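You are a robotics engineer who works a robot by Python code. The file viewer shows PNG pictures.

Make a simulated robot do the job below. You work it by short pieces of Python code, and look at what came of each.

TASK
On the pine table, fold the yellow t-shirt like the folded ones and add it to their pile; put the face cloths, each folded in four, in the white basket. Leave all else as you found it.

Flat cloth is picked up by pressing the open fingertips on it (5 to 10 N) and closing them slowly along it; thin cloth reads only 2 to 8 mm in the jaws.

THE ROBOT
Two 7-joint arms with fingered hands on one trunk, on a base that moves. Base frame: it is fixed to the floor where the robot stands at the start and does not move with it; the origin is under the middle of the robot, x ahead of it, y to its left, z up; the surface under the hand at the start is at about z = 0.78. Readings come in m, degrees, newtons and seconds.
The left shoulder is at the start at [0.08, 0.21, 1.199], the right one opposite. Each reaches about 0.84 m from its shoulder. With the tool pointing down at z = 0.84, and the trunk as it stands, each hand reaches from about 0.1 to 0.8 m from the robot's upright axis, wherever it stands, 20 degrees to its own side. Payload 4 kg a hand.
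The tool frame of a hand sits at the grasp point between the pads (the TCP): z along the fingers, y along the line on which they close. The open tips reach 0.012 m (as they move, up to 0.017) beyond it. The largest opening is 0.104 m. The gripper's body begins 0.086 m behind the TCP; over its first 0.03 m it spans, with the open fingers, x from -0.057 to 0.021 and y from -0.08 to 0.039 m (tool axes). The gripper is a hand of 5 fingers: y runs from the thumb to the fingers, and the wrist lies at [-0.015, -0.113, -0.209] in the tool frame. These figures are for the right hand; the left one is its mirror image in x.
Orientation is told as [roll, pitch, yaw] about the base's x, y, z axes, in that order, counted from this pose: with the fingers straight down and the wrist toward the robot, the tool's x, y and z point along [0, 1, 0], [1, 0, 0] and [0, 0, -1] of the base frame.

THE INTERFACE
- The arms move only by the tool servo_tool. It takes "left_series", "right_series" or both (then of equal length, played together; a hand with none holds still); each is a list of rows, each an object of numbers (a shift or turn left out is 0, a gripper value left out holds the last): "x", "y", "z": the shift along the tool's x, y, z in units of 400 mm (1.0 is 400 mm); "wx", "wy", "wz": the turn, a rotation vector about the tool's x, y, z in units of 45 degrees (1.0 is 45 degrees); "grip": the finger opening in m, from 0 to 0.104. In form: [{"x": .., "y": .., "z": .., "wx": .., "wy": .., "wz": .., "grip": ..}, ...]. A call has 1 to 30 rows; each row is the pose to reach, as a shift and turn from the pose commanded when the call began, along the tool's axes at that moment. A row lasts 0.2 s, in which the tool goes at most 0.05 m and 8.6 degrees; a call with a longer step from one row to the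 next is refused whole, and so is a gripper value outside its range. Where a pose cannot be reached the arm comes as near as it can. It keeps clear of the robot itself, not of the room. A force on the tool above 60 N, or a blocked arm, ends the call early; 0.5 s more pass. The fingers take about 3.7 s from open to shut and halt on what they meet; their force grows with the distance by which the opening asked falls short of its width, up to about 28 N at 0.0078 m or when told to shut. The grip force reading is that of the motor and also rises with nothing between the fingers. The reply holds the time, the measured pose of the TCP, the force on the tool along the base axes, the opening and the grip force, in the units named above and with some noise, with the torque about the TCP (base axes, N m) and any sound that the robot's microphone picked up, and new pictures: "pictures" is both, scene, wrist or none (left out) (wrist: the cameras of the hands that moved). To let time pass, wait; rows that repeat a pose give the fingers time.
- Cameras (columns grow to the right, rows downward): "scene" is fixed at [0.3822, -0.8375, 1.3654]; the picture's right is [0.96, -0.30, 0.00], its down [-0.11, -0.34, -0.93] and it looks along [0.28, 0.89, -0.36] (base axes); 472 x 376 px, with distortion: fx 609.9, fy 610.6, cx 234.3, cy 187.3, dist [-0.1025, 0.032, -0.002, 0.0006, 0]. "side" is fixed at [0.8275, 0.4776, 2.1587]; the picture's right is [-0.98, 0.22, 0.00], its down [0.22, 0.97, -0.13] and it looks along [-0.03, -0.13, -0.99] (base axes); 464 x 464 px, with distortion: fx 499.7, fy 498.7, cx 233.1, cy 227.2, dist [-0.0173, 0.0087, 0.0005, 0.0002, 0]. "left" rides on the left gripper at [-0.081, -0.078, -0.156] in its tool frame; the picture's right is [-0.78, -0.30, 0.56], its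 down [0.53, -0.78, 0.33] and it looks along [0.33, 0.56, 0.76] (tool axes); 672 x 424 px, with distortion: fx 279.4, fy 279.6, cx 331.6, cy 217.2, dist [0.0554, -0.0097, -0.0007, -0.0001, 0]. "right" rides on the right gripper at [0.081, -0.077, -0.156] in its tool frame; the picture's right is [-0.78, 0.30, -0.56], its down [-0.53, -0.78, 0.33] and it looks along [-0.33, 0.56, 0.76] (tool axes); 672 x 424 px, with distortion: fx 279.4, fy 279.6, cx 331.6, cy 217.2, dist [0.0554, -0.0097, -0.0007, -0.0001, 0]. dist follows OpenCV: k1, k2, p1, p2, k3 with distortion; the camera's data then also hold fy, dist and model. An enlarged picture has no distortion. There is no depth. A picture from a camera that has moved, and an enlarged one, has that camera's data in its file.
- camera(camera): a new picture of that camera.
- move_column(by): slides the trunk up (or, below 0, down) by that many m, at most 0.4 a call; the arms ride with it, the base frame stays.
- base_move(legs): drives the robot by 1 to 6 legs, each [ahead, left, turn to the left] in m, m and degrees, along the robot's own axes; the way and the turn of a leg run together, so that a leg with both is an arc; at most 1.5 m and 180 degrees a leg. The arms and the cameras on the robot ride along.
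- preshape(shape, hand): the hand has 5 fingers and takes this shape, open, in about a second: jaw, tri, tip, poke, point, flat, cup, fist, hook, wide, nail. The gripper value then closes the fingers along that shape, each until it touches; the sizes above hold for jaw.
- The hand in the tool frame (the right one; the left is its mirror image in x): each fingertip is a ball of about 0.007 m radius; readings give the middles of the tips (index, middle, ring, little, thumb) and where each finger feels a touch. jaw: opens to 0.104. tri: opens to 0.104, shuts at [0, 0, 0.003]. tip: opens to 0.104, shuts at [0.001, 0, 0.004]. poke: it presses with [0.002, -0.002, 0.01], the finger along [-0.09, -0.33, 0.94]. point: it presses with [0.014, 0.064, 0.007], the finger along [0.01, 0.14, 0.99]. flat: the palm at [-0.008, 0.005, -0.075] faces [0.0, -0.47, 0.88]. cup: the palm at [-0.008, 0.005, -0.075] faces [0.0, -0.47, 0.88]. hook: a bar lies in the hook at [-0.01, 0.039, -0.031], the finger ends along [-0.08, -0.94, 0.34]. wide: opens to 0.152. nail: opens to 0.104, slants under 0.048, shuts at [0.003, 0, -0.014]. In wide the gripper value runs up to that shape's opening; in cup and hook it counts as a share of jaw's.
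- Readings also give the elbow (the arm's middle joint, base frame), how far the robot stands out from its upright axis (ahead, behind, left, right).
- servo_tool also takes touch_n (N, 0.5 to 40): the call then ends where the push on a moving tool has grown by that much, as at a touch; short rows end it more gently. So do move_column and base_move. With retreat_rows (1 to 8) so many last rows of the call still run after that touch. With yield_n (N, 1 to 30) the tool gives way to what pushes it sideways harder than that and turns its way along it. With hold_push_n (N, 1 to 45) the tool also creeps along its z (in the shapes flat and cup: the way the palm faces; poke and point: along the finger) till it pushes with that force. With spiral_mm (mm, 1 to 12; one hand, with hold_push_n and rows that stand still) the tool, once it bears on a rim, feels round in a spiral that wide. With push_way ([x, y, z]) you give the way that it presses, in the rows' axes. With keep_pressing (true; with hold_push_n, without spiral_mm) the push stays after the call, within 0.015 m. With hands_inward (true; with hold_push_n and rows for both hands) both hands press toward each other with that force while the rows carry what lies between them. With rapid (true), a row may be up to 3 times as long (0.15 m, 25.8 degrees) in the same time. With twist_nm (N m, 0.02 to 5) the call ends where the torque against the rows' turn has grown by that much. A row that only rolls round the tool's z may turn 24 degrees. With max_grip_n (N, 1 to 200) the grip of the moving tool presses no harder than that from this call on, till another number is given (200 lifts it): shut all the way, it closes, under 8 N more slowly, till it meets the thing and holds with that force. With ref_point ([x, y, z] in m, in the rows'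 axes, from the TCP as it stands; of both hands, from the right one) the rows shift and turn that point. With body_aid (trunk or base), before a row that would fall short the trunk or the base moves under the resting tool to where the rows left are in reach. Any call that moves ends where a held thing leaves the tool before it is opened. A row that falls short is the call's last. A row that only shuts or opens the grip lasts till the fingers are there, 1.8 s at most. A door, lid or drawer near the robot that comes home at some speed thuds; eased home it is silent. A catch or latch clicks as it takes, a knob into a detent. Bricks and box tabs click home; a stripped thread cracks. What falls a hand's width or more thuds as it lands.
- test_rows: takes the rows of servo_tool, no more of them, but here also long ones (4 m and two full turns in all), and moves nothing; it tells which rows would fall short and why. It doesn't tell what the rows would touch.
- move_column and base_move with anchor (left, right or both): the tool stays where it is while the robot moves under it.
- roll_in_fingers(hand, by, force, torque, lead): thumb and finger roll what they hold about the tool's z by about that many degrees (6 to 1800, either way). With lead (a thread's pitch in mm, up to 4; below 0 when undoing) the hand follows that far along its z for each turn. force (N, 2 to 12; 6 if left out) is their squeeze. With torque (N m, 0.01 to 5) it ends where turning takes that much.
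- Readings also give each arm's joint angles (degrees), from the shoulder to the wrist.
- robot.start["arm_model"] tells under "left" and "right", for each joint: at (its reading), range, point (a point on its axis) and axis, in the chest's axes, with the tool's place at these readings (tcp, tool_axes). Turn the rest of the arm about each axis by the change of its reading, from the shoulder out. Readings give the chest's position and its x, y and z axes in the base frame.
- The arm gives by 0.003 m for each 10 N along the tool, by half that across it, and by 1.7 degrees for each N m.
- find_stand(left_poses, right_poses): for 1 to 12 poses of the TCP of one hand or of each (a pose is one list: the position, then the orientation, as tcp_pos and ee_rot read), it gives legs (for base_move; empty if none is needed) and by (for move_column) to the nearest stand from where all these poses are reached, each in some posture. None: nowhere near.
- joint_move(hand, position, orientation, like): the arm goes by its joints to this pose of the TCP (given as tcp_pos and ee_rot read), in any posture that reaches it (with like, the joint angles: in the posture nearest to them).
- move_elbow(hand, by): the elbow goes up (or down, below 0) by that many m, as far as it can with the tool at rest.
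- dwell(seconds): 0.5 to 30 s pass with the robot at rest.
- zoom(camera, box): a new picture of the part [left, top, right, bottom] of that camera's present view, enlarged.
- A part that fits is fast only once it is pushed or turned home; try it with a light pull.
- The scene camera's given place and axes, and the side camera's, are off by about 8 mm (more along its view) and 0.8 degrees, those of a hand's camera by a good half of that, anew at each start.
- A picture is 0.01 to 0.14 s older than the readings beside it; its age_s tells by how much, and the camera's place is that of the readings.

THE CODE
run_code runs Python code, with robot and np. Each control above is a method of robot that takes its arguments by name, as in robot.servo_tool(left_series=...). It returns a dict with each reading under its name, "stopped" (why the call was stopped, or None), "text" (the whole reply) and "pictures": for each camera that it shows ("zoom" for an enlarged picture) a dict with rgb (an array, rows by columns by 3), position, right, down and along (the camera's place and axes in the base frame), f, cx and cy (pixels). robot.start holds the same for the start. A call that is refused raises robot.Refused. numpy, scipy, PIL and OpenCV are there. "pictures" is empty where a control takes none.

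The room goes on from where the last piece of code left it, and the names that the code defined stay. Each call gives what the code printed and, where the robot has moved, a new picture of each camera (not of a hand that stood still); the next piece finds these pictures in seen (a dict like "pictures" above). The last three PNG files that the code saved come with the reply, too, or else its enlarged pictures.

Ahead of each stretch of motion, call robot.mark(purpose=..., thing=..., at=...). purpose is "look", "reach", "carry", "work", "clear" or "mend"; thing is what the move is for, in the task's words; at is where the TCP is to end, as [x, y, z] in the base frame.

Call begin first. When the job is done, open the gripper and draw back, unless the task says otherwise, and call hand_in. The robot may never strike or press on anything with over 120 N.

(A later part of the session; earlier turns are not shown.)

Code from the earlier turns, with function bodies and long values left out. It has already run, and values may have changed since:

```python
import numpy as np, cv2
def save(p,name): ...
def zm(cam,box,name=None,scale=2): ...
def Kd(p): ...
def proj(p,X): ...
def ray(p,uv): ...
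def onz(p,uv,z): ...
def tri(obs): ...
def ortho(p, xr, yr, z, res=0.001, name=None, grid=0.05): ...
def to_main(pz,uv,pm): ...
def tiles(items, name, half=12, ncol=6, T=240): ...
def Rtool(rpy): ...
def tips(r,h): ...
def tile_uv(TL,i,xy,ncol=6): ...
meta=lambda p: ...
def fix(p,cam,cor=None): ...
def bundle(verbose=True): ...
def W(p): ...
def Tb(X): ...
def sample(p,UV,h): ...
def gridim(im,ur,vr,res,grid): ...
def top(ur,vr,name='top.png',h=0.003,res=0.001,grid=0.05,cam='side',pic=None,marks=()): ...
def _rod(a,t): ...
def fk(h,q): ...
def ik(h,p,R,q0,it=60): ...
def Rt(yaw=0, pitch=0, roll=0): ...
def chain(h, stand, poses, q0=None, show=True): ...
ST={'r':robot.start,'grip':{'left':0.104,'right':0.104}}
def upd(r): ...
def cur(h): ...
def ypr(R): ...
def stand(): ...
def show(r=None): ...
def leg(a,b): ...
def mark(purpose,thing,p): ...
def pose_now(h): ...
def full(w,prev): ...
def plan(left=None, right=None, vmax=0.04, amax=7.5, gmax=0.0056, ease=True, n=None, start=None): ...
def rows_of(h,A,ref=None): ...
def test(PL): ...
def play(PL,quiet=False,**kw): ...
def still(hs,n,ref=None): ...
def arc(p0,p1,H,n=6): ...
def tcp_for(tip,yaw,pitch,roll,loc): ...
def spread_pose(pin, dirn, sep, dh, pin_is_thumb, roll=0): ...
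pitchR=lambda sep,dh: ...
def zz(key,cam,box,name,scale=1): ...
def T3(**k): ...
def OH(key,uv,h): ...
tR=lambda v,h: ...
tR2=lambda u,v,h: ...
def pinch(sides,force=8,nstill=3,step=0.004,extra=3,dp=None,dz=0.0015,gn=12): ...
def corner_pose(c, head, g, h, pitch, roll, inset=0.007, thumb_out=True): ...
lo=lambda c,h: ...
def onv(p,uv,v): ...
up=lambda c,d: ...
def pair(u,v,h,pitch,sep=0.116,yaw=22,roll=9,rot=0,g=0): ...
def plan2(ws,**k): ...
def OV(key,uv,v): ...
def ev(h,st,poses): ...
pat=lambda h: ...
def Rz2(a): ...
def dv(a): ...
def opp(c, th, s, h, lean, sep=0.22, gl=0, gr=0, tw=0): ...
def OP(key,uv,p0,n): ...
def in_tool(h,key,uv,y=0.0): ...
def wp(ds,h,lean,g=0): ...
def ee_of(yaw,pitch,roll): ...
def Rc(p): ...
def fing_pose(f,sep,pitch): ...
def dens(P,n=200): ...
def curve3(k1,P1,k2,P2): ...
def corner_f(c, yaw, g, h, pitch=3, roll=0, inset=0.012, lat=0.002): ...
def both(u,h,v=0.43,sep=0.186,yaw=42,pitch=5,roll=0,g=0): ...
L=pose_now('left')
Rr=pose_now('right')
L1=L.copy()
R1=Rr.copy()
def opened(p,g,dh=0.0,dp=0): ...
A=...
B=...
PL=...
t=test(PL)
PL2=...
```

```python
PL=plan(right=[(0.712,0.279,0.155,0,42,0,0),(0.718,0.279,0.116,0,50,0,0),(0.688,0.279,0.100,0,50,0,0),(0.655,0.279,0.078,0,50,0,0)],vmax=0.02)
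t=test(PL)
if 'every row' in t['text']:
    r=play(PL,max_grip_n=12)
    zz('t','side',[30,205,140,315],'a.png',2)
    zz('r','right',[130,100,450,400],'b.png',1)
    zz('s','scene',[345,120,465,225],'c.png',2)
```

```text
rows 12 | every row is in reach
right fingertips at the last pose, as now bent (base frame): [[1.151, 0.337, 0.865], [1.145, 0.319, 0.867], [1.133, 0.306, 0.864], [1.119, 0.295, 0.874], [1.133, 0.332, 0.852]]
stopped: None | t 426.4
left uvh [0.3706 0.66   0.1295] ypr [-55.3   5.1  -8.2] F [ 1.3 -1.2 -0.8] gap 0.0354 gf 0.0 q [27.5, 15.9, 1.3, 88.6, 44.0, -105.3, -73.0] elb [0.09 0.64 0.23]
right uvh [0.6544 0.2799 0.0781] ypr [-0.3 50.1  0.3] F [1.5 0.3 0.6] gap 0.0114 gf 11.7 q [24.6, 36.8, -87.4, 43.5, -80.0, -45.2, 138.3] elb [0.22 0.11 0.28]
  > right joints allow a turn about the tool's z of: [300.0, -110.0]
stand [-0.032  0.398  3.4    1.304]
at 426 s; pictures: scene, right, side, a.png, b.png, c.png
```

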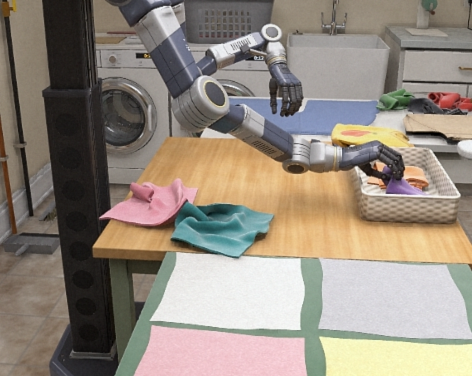

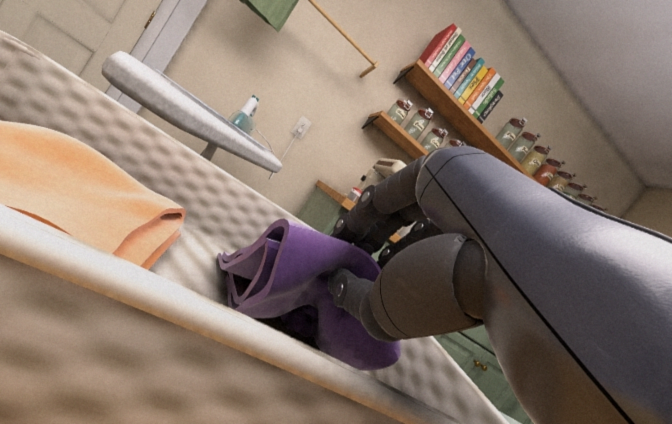

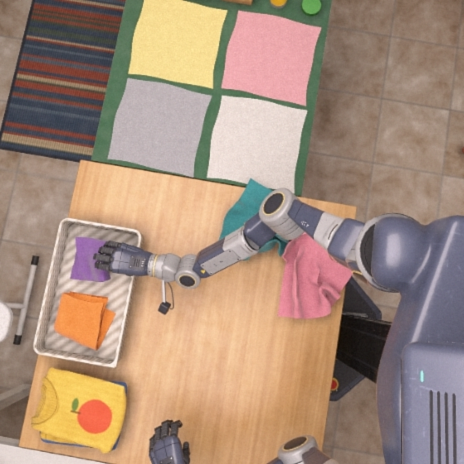

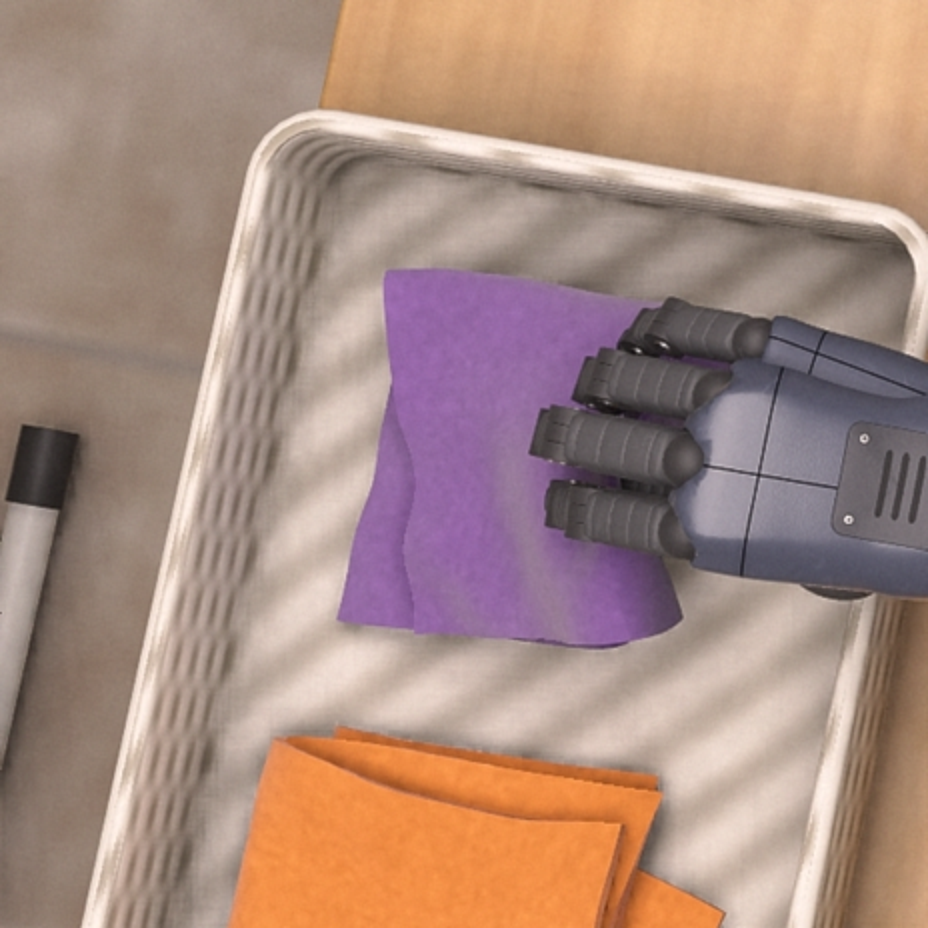

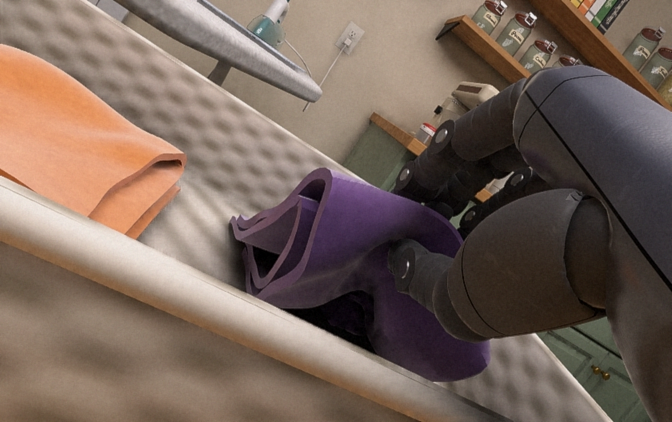

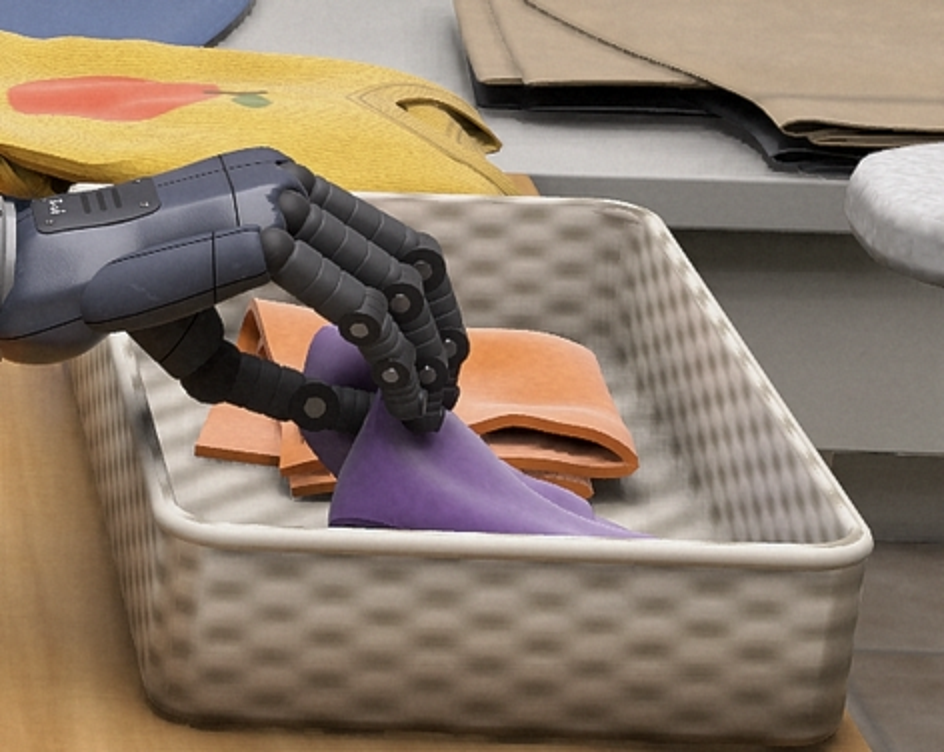

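```python
PL=plan(right=[(0.644,0.279,0.067,0,40,0,0)],n=3,ease=False)
r=play(PL,quiet=True,max_grip_n=12)
mark('clear','purple face cloth',(0.55,0.30,0.17))
p=pose_now('right')
A=np.array([[0.644,0.279,0.067,0,39,0,0.011],[0.644,0.279,0.069,0,36,0,0.016],[0.642,0.279,0.071,0,33,0,0.021],[0.638,0.279,0.073,0,30,0,0.026],[0.630,0.279,0.077,0,27,0,0.031],[0.622,0.279,0.088,0,25,0,0.031]])
B=plan(right=[(0.605,0.285,0.13,3,22,0,0.031),(0.56,0.30,0.17,12,15,0,0.028)],start={'right':A[-1]},vmax=0.03)
PL={'right':np.vstack([A,B['right']])}
t=test(PL)
if 'every row' in t['text']:
    r=play(PL)
    top((0.56,0.80),(0.17,0.55),'a.png',res=0.0004,grid=0.02,cam='side',h=0.015)
    top((0.56,0.80),(0.17,0.55),'b.png',res=0.0004,grid=0.02,cam='right',h=0.015)
    zz('s','scene',[345,130,465,225],'c.png',2)
```

```text
rows 12 | every row is in reach
right fingertips at the last pose, as now bent (base frame): [[1.072, 0.393, 0.95], [1.071, 0.375, 0.95], [1.061, 0.359, 0.952], [1.057, 0.345, 0.965], [1.051, 0.387, 0.948]]
stopped: None | t 430.3
left uvh [0.3706 0.6599 0.1295] ypr [-55.3   5.1  -8.2] F [ 1.3 -1.2 -0.8] gap 0.0354 gf 0.1 q [27.5, 15.9, 1.3, 88.6, 44.0, -105.2, -73.1] elb [0.09 0.64 0.23]
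right uvh [0.5597 0.2994 0.1703] ypr [12.2 14.8  0.1] F [2.1 0.3 0.9] gap 0.0296 gf 0.0 q [46.6, 53.9, -94.5, 91.0, 14.0, -49.3, 54.2] elb [0.22 0.01 0.35]
  > right joints allow a turn about the tool's z of: [160.0, -30.0]
stand [-0.032  0.398  3.4    1.304]
at 430 s; pictures: scene, right, side, a.png, b.png, c.png
```

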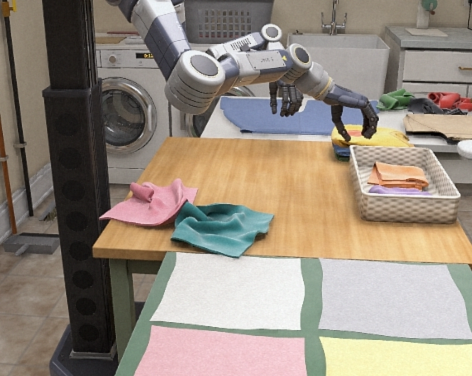

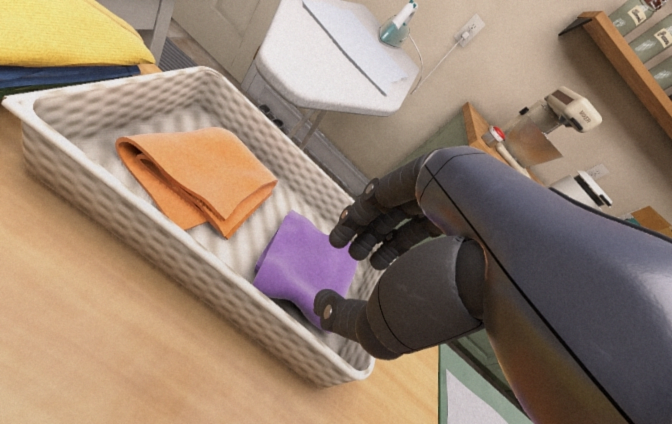

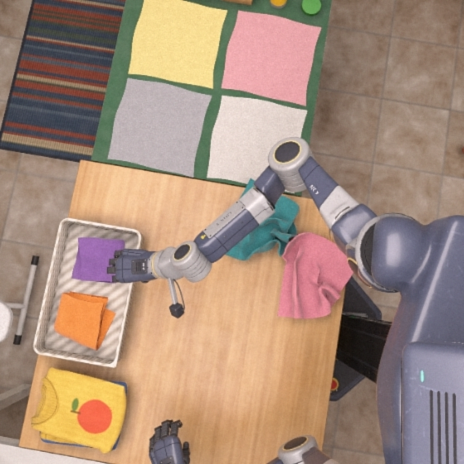

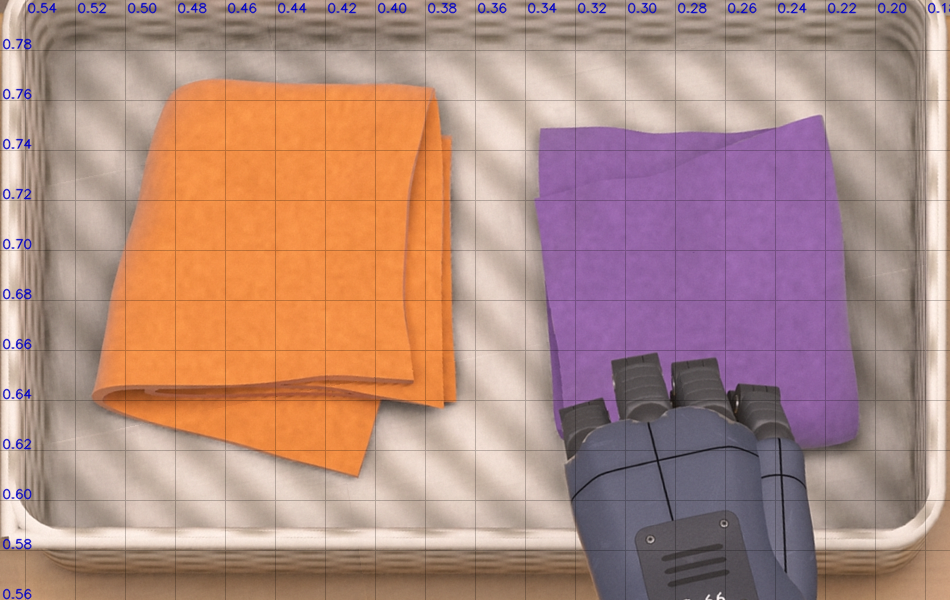

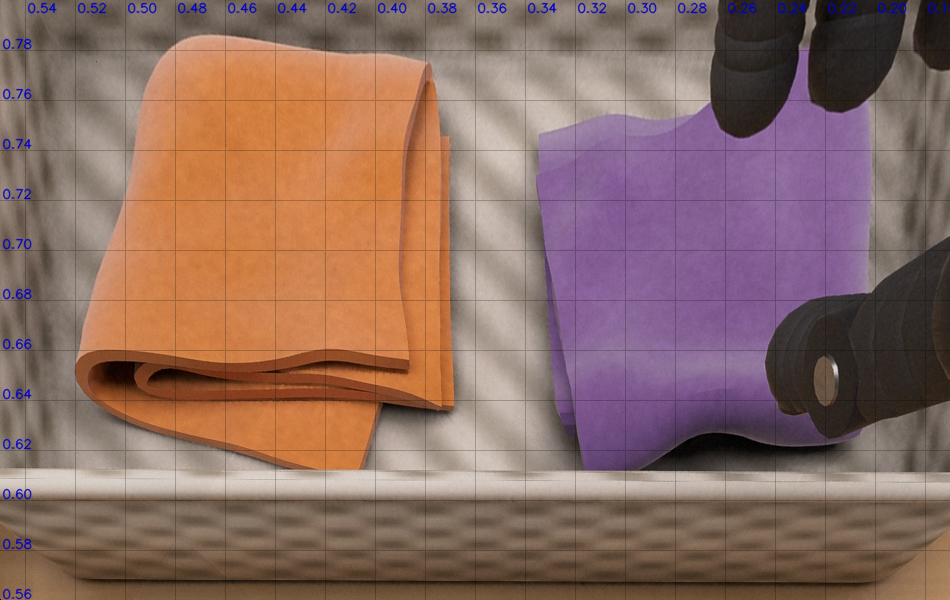

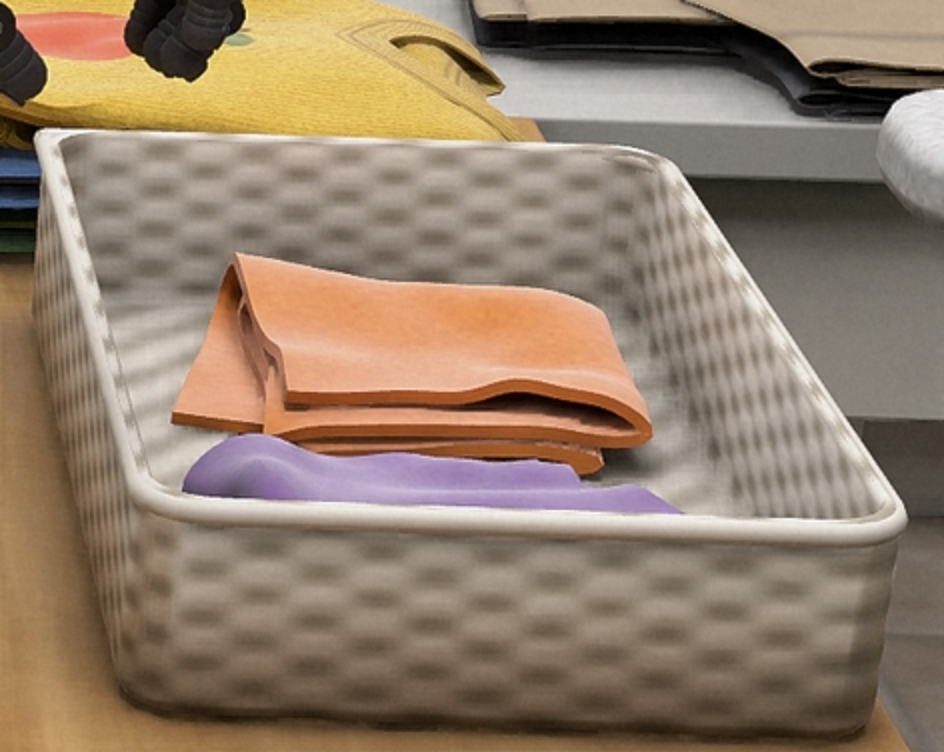

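```python
zz('r','right',[100,110,300,250],'a.png',1)
zz('t','side',[70,290,130,350],'b.png',2)
zz('s','scene',[360,150,435,200],'c.png',2)
s=stand()
for cz in (1.26,1.24):
  for rl in (-4,-8):
    chain('right',(s[0],s[1],s[2],cz),[(0.627,0.431,0.02,62,3,rl),(0.633,0.445,0.02,62,5,rl)],q0=[20,55,-95,45,80,-40,-40])
```

```text
right (0.627, 0.431, 0.02, 62, 3, -4) err 0.000 margin 16 [ -3.  58. -52.  18.  80. -41. -62.] elb [0.31 0.2  0.31] wr [0.57 0.32 0.22]
right (0.633, 0.445, 0.02, 62, 5, -4) err 0.000 margin 11 [ -7.  59. -39.  13.  74. -41. -68.] elb [0.3  0.23 0.31] wr [0.57 0.33 0.22]
right (0.627, 0.431, 0.02, 62, 3, -8) err 0.000 margin 23 [  0.  56. -58.  25.  76. -38. -56.] elb [0.3  0.19 0.3 ] wr [0.56 0.33 0.22]
right (0.633, 0.445, 0.02, 62, 5, -8) err 0.000 margin 19 [ -4.  56. -46.  21.  72. -37. -62.] elb [0.3  0.21 0.3 ] wr [0.56 0.34 0.22]
right (0.627, 0.431, 0.02, 62, 3, -4) err 0.000 margin 23 [  0.  58. -56.  25.  78. -43. -56.] elb [0.31 0.19 0.29] wr [0.57 0.32 0.22]
right (0.633, 0.445, 0.02, 62, 5, -4) err 0.000 margin 18 [ -4.  58. -44.  20.  73. -43. -61.] elb [0.3  0.21 0.29] wr [0.57 0.33 0.22]
right (0.627, 0.431, 0.02, 62, 3, -8) err 0.000 margin 29 [  3.  57. -61.  31.  74. -40. -51.] elb [0.3  0.18 0.29] wr [0.56 0.33 0.22]
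right (0.633, 0.445, 0.02, 62, 5, -8) err 0.000 margin 25 [ -1.  56. -50.  27.  70. -39. -55.] elb [0.3  0.2  0.28] wr [0.56 0.34 0.22]
at 430 s; pictures: a.png, b.png, c.png
```

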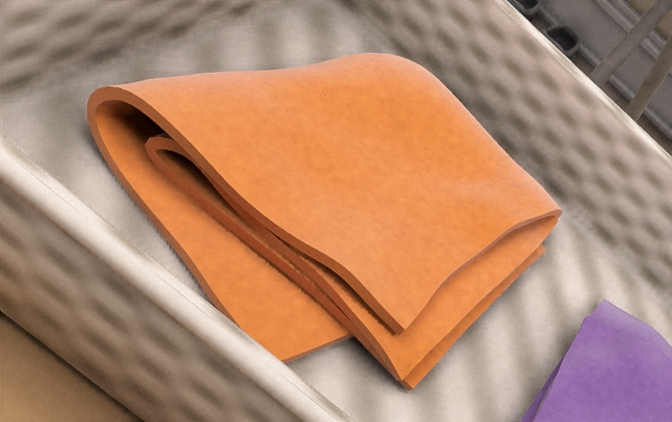

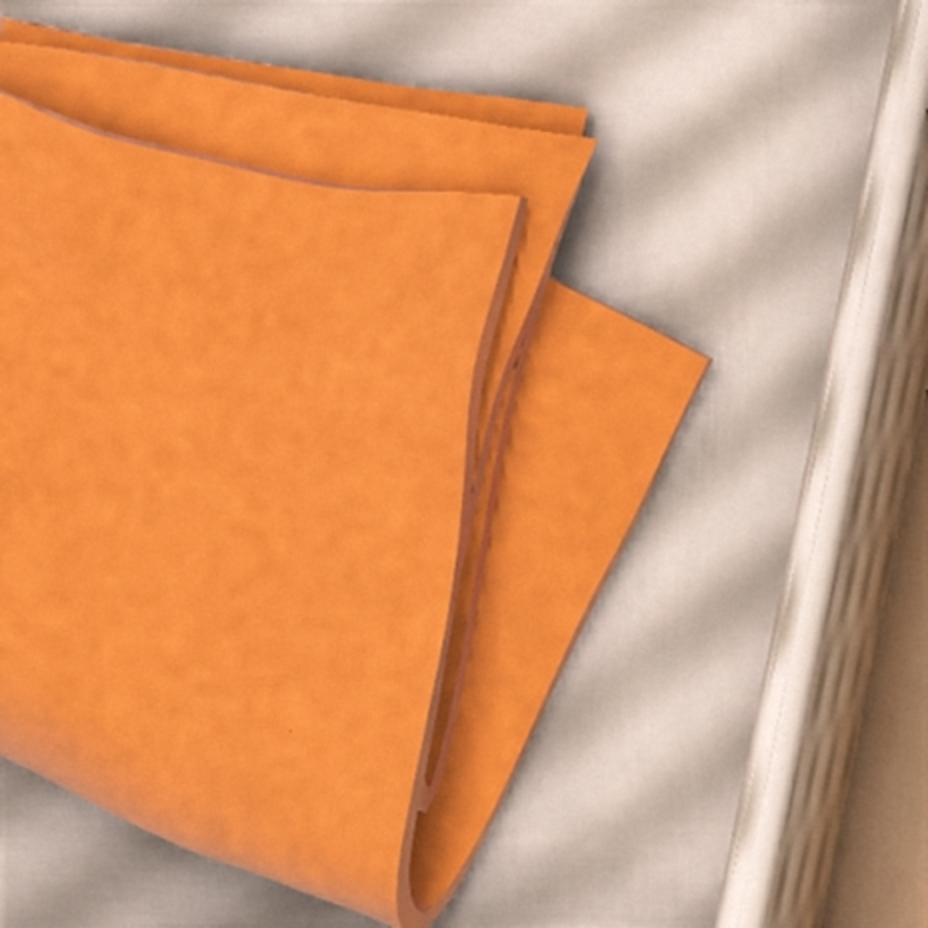

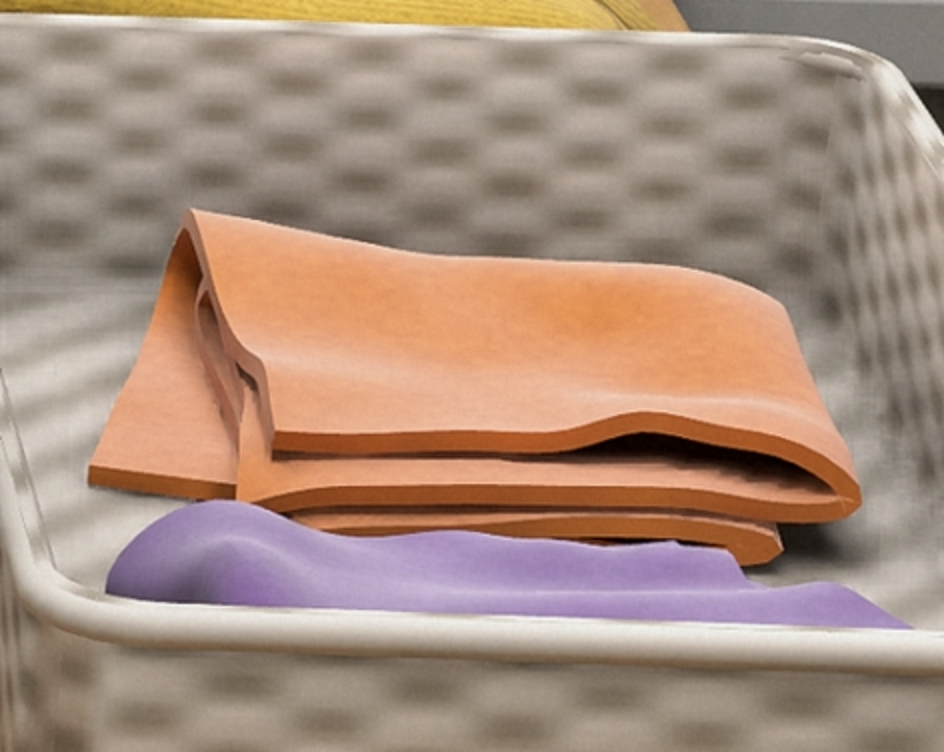

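```python
C=T3(t=(708,358),s=(90,467)); T3(t=(552,278),r=(352,335)); T3(t=(520,196),r=(404,328),s=(272,433))
for uv in [(530,360),(505,460),(490,560),(470,660)]: print('stack edge',OH('t',uv,0.015).round(4))
for uv in [(650,490),(600,600),(550,700)]: print('near edge',OH('t',uv,0.007).round(4))
mark('mend','orange face cloth',(0.627,0.431,0.02))
r=upd(robot.move_column(by=-0.055))
r=upd(robot.preshape(shape='tip',hand='right')); show(r)
print(r['right_fingertips'])
ST['grip']['right']=0.104
```

```text
[0.6108 0.4072 0.0122] [np.float64(0.0003), np.float64(0.0003)]
[0.6403 0.398  0.0133] [np.float64(0.0001), np.float64(0.0001)]
[0.6445 0.3845 0.03  ] [np.float64(0.0006), np.float64(0.0007), np.float64(0.0002)]
stack edge [0.6408 0.4126 0.015 ]
stack edge [0.6417 0.4304 0.015 ]
stack edge [0.6408 0.4478 0.015 ]
stack edge [0.6408 0.4653 0.015 ]
near edge [0.6172 0.432  0.007 ]
near edge [0.6221 0.4523 0.007 ]
near edge [0.6274 0.4707 0.007 ]
stopped: None | t 432.5
left uvh [0.3703 0.6597 0.0747] ypr [-55.3   5.1  -8.2] F [ 1.3  0.7 -0.8] gap 0.0354 gf 0.1 q [28.7, 15.9, -0.2, 88.7, 44.4, -105.1, -72.7] elb [0.09 0.64 0.17]
right uvh [0.5601 0.2991 0.1153] ypr [12.1 14.8  0.1] F [2.5 0.5 1.5] gap 0.0931 gf 0.1 q [46.6, 53.9, -94.5, 91.1, 14.1, -49.3, 54.2] elb [0.22 0.01 0.29]
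stand [-0.032  0.398  3.4    1.249]
[[0.0012, 0.0583, 0.003], [-0.0083, -0.0036, -0.0447], [-0.025, -0.0074, -0.0507], [-0.0367, -0.008, -0.0574], [-0.0003, -0.0575, 0.0017]]
at 433 s; pictures: scene, right, left, side
```

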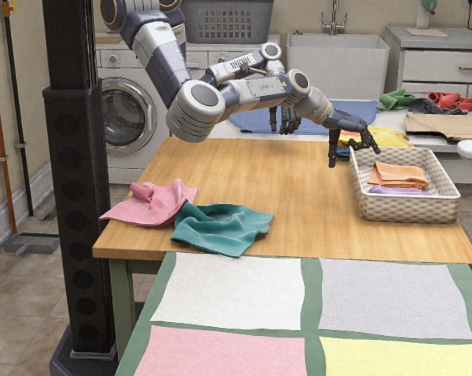

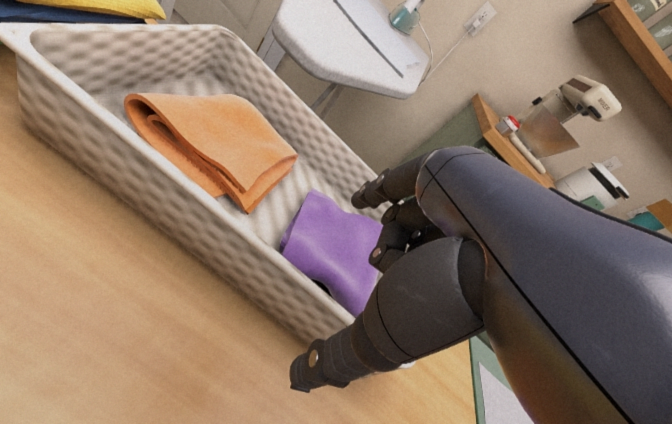

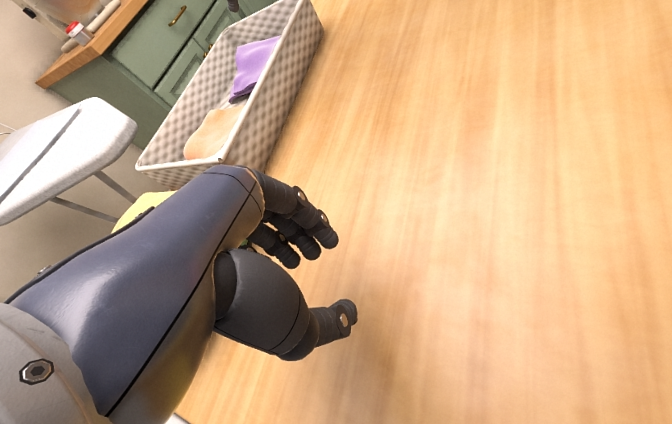

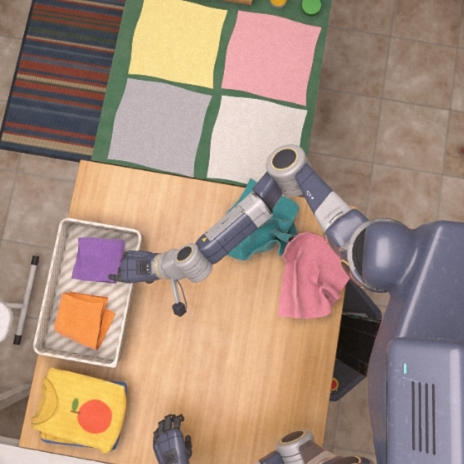

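```python
PL=plan(right=[(0.60,0.37,0.125,42,8,-3,0.06),(0.627,0.425,0.09,63,3,-5,0.036),(0.627,0.431,0.034,65,2.5,-5,0.028)],vmax=0.03)
t=test(PL)
if 'every row' in t['text']:
    r=play(PL)
    print(np.array([Tb(x) for x in tips(r,'right')]).round(4))
    zz('r','right',[230,140,450,340],'a.png',1)
    zz('s','scene',[340,125,440,205],'b.png',2)
    zz('l','left',[130,0,330,180],'c.png',1)
```

```text
rows 17 | every row is in reach
right fingertips at the last pose, as now bent (base frame): [[1.212, 0.525, 0.814], [1.169, 0.477, 0.86], [1.177, 0.464, 0.871], [1.183, 0.455, 0.879], [1.127, 0.445, 0.81]]
stopped: None | t 439.1
left uvh [0.3703 0.6602 0.0745] ypr [-55.3   5.1  -8.2] F [ 1.3  0.5 -1. ] gap 0.0354 gf 0.0 q [28.7, 15.8, -0.1, 88.9, 44.4, -105.2, -72.7] elb [0.09 0.64 0.17]
right uvh [0.6266 0.4306 0.034 ] ypr [64.9  2.3 -5.4] F [ 2.  -0.3  1.4] gap 0.0274 gf 0.0 q [3.5, 63.8, -81.1, 27.2, 100.1, -38.9, -56.7] elb [0.33 0.17 0.33]
  > right joints allow a turn about the tool's z of: [10.0, -10.0]
stand [-0.032  0.398  3.4    1.248]
[[0.6361 0.4497 0.0304]
 [0.6282 0.4231 0.0808]
 [0.6413 0.414  0.0909]
 [0.6498 0.4078 0.0987]
 [0.6174 0.4099 0.0293]]
at 439 s; pictures: scene, right, side, a.png, b.png, c.png
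```

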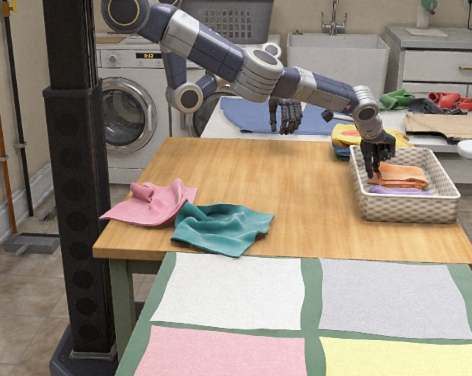

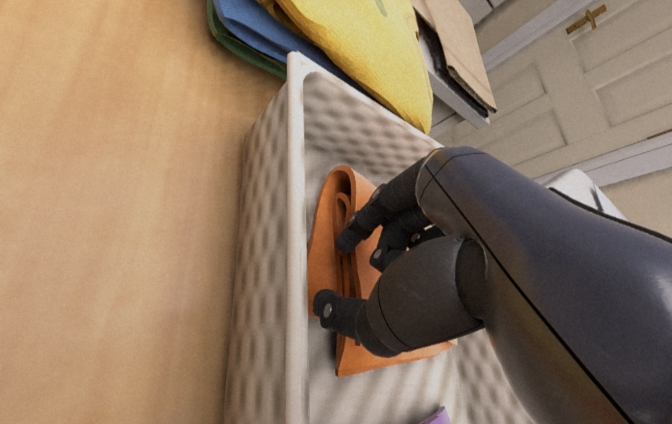

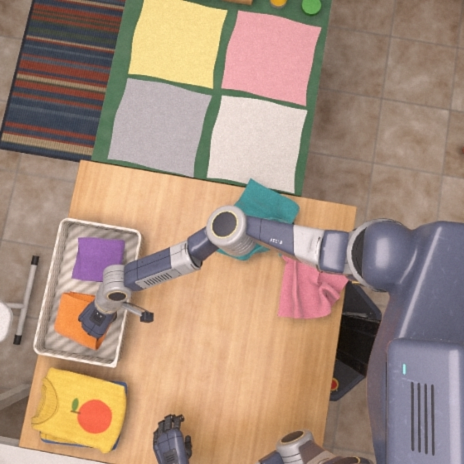

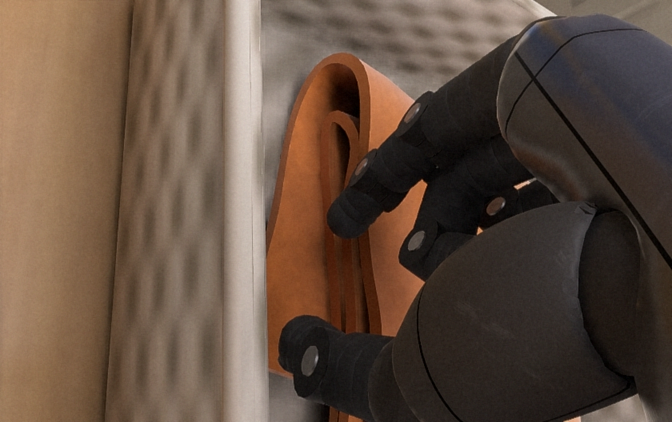

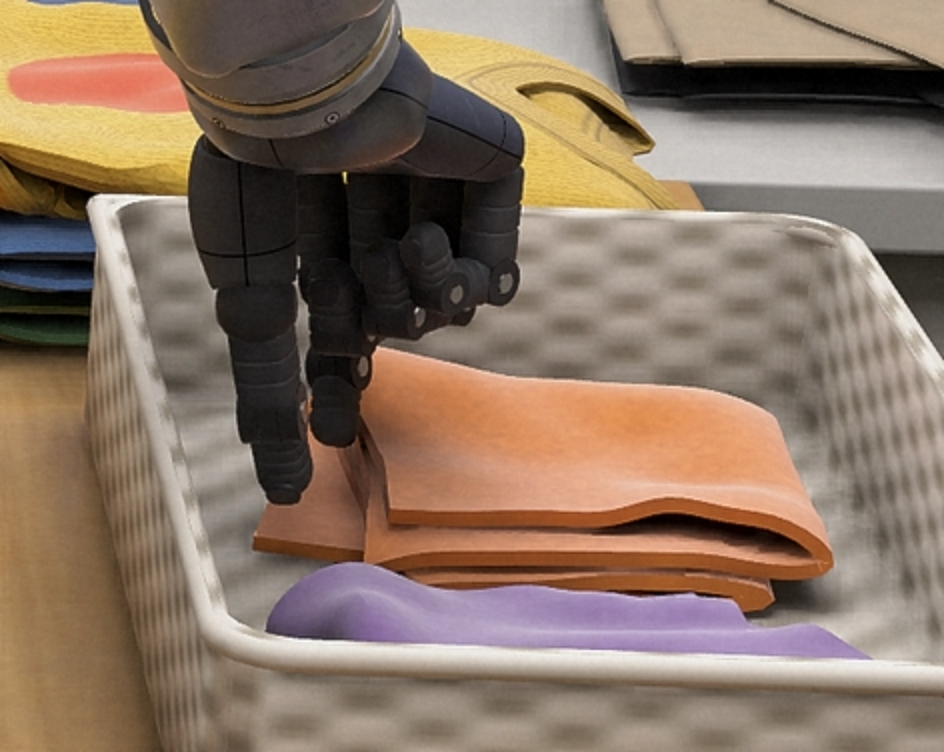

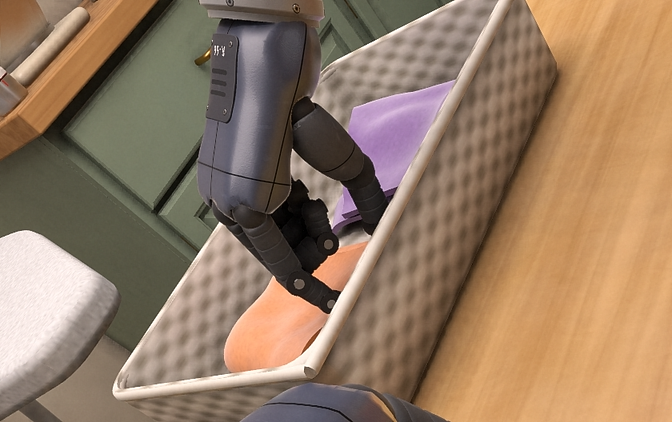

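```python
p=pose_now('right'); p[:3]=(0.6268,0.4325,0.0238); p[4]=2
r=play(plan(right=[tuple(p)],n=2,ease=False),quiet=True)
r=pinch({'right':1},force=7,dp={'right':2})
print(np.array([Tb(x) for x in tips(r,'right')]).round(4))
zz('r','right',[260,170,420,320],'a.png',1)
zz('s','scene',[350,145,420,200],'b.png',2)
```

```text
stopped: None | t 443.4
left uvh [0.3703 0.6602 0.0743] ypr [-55.3   5.1  -8.2] F [1.1 1.6 0.8] gap 0.0354 gf 0.1 q [28.7, 15.9, -0.2, 88.7, 44.4, -105.1, -72.8] elb [0.09 0.64 0.17]
right uvh [0.6334 0.4437 0.0195] ypr [65.   4.  -5.2] F [ 0.4 -2.3  7.1] gap 0.0099 gf 12.0 q [-3.3, 62.8, -74.3, 16.2, 104.9, -38.8, -67.0] elb [0.32 0.2  0.33]
  > left_mean force: [1.58, 1.06, 0.84]
  > right_mean force: [-1.52, -2.17, 7.34]
  > right joints allow a turn about the tool's z of: [10.0, 0.0]
stand [-0.031  0.398  3.4    1.248]
[[0.6346 0.452  0.0175]
 [0.6333 0.4374 0.0793]
 [0.6467 0.4278 0.0867]
 [0.6563 0.4202 0.093 ]
 [0.6287 0.4373 0.0168]]
at 443 s; pictures: scene, right, side, a.png, b.png
```

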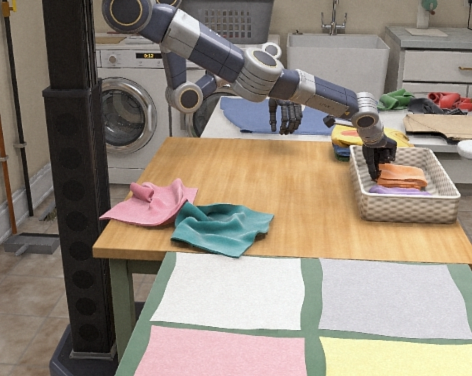

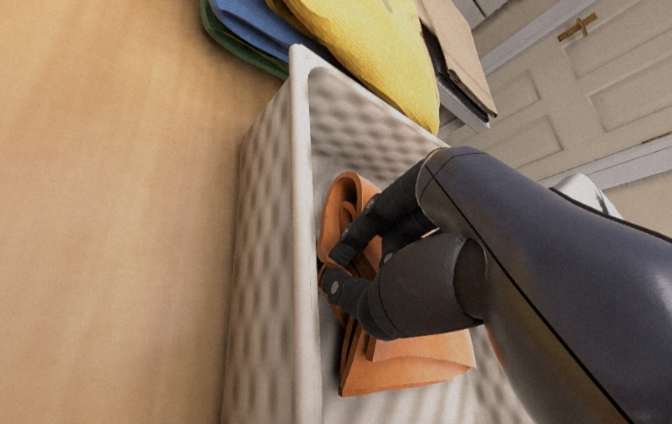

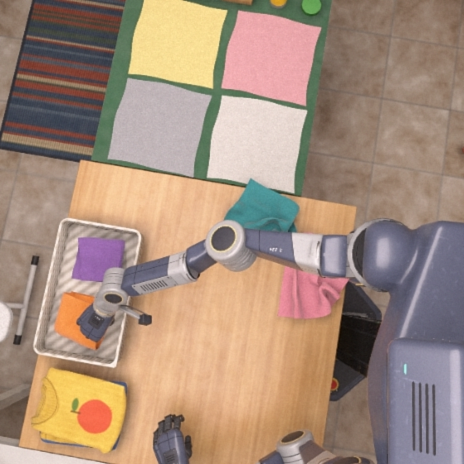

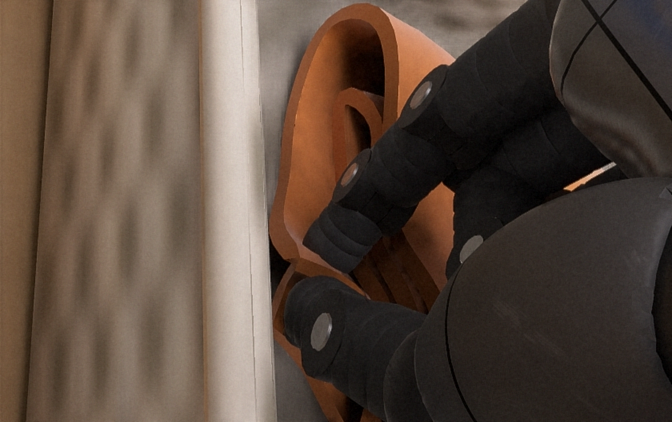

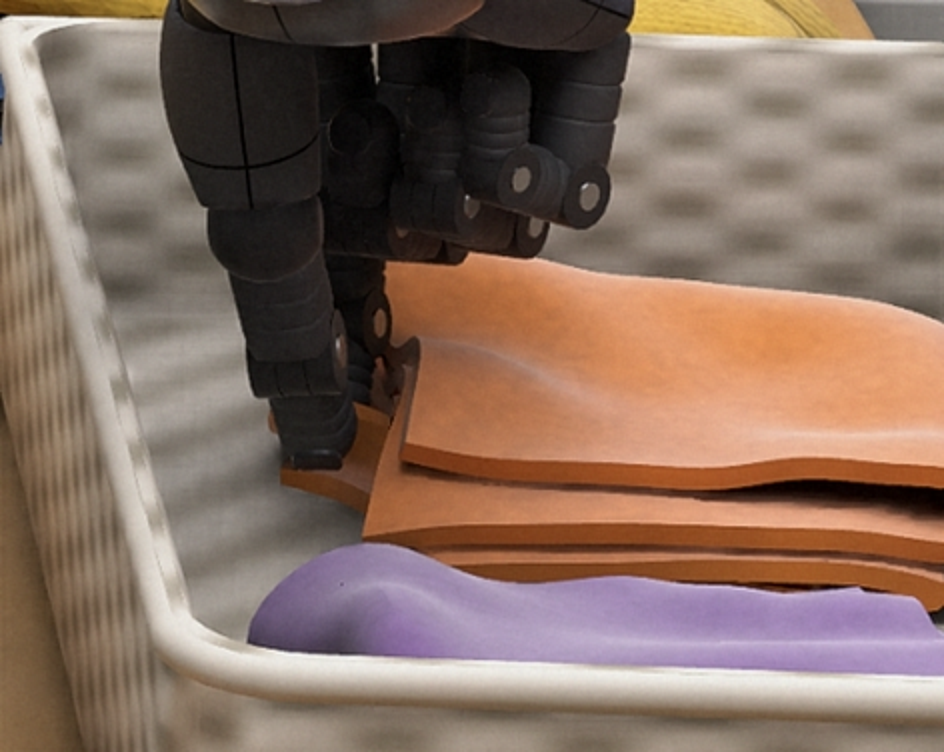

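```python
mark('mend','orange face cloth',(0.49,0.41,0.375))
r=upd(robot.move_column(by=0.056))
print(r['right_finger_gap'],r['right_grasp_force'])
L=pose_now('left')
PL=plan2([((0.372,0.66,0.135,-52,5,-12,0.036),(0.628,0.448,0.19,60,6,-5,0)),
          ((0.38,0.65,0.15,-40,3,-30,0.038),(0.615,0.445,0.32,45,12,-5,0)),
          ((0.39,0.63,0.17,-25,2,-50,0.04),(0.575,0.43,0.395,22,15,-3,0)),
          ((0.40,0.61,0.18,-10,0,-66,0.04),(0.49,0.41,0.38,0,10,0,0))],vmax=0.025)
t=test(PL)
zz('r','right',[230,140,450,340],'a.png',1)
zz('s','scene',[340,115,450,205],'b.png',2)
```

```text
0.0098 12.4
rows 20 | every row is in reach
left fingertips at the last pose, as now bent (base frame): [[1.046, 0.717, 0.965], [1.05, 0.723, 0.95], [1.057, 0.732, 0.936], [1.067, 0.745, 0.927], [1.005, 0.747, 0.96]]
right fingertips at the last pose, as now bent (base frame): [[1.042, 0.515, 1.158], [1.019, 0.513, 1.218], [1.01, 0.499, 1.224], [1.002, 0.489, 1.229], [1.027, 0.52, 1.157]]
at 445 s; pictures: scene, right, left, side, a.png, b.png
```

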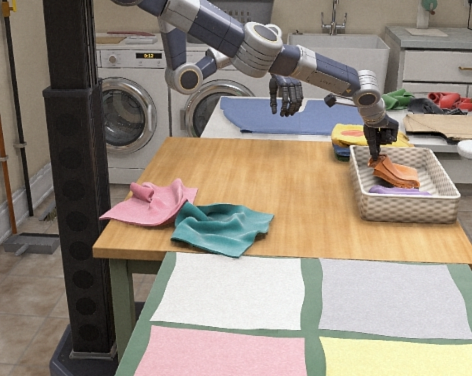

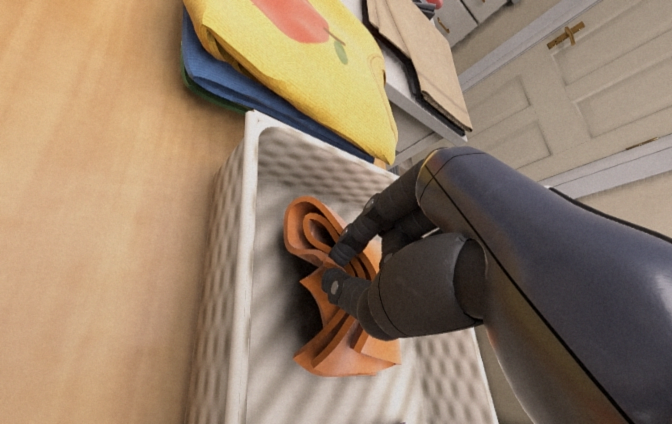

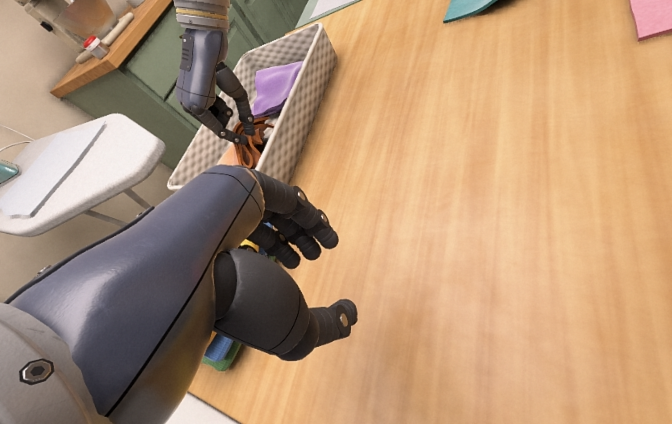

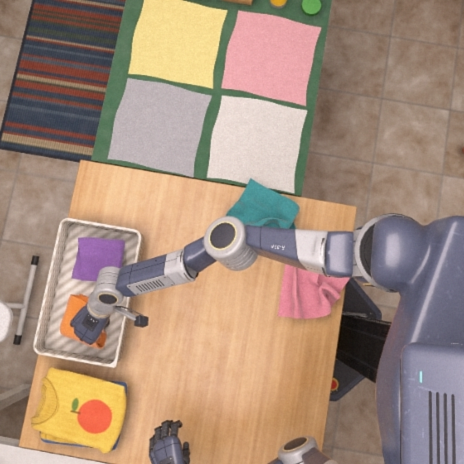

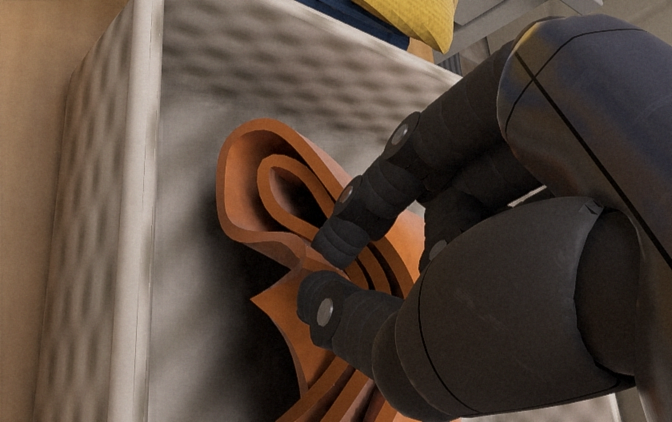

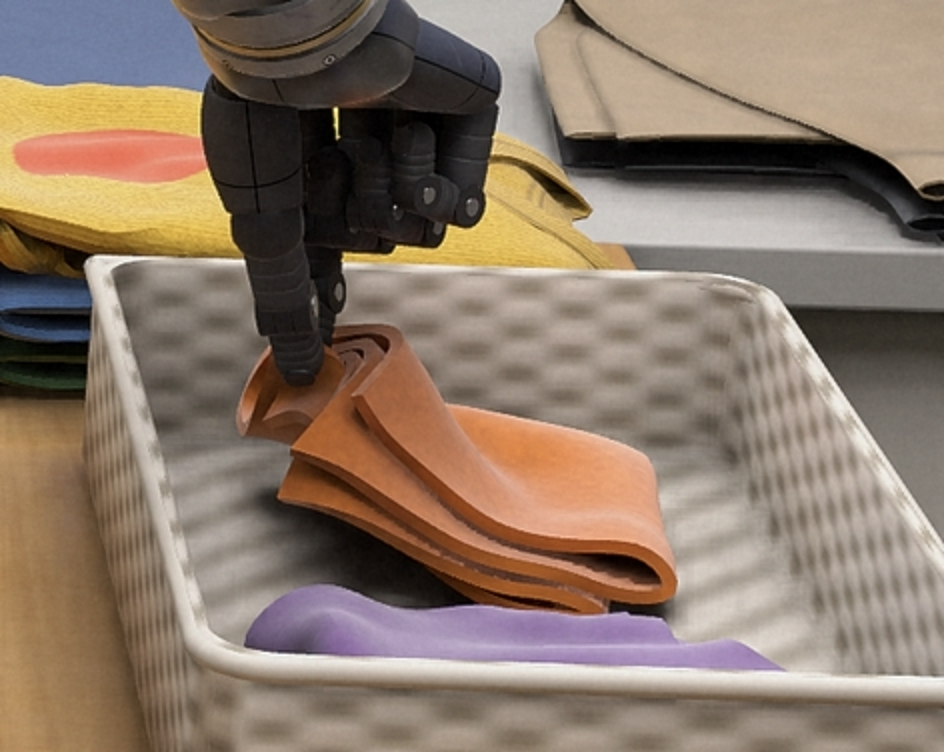

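```python
r=play(PL,max_grip_n=14)
zz('s','scene',[270,20,400,200],'a.png',2)
zz('l','left',[200,0,600,300],'b.png',1)
zz('r','right',[130,140,450,424],'c.png',1)
```

```text
stopped: None | t 449.3
left uvh [0.4007 0.6097 0.1812] ypr [ -9.9   0.2 -65.9] F [ 0.8 -3.5  0.2] gap 0.0394 gf 0.0 q [21.8, 15.2, 15.2, 76.0, 67.0, -99.7, -18.0] elb [0.09 0.63 0.23]
right uvh [0.4885 0.4082 0.3807] ypr [-0.1  9.9  0.2] F [3.4 0.3 1. ] gap 0.0067 gf 14.1 q [18.8, 99.0, -88.0, 101.8, 52.2, -87.3, 87.6] elb [0.34 0.09 0.57]
  > left joints allow a turn about the tool's z of: [60.0, -160.0]
  > right joints allow a turn about the tool's z of: [110.0, -210.0]
stand [-0.032  0.398  3.4    1.305]
at 450 s; pictures: scene, right, left, side, a.png, b.png, c.png
```

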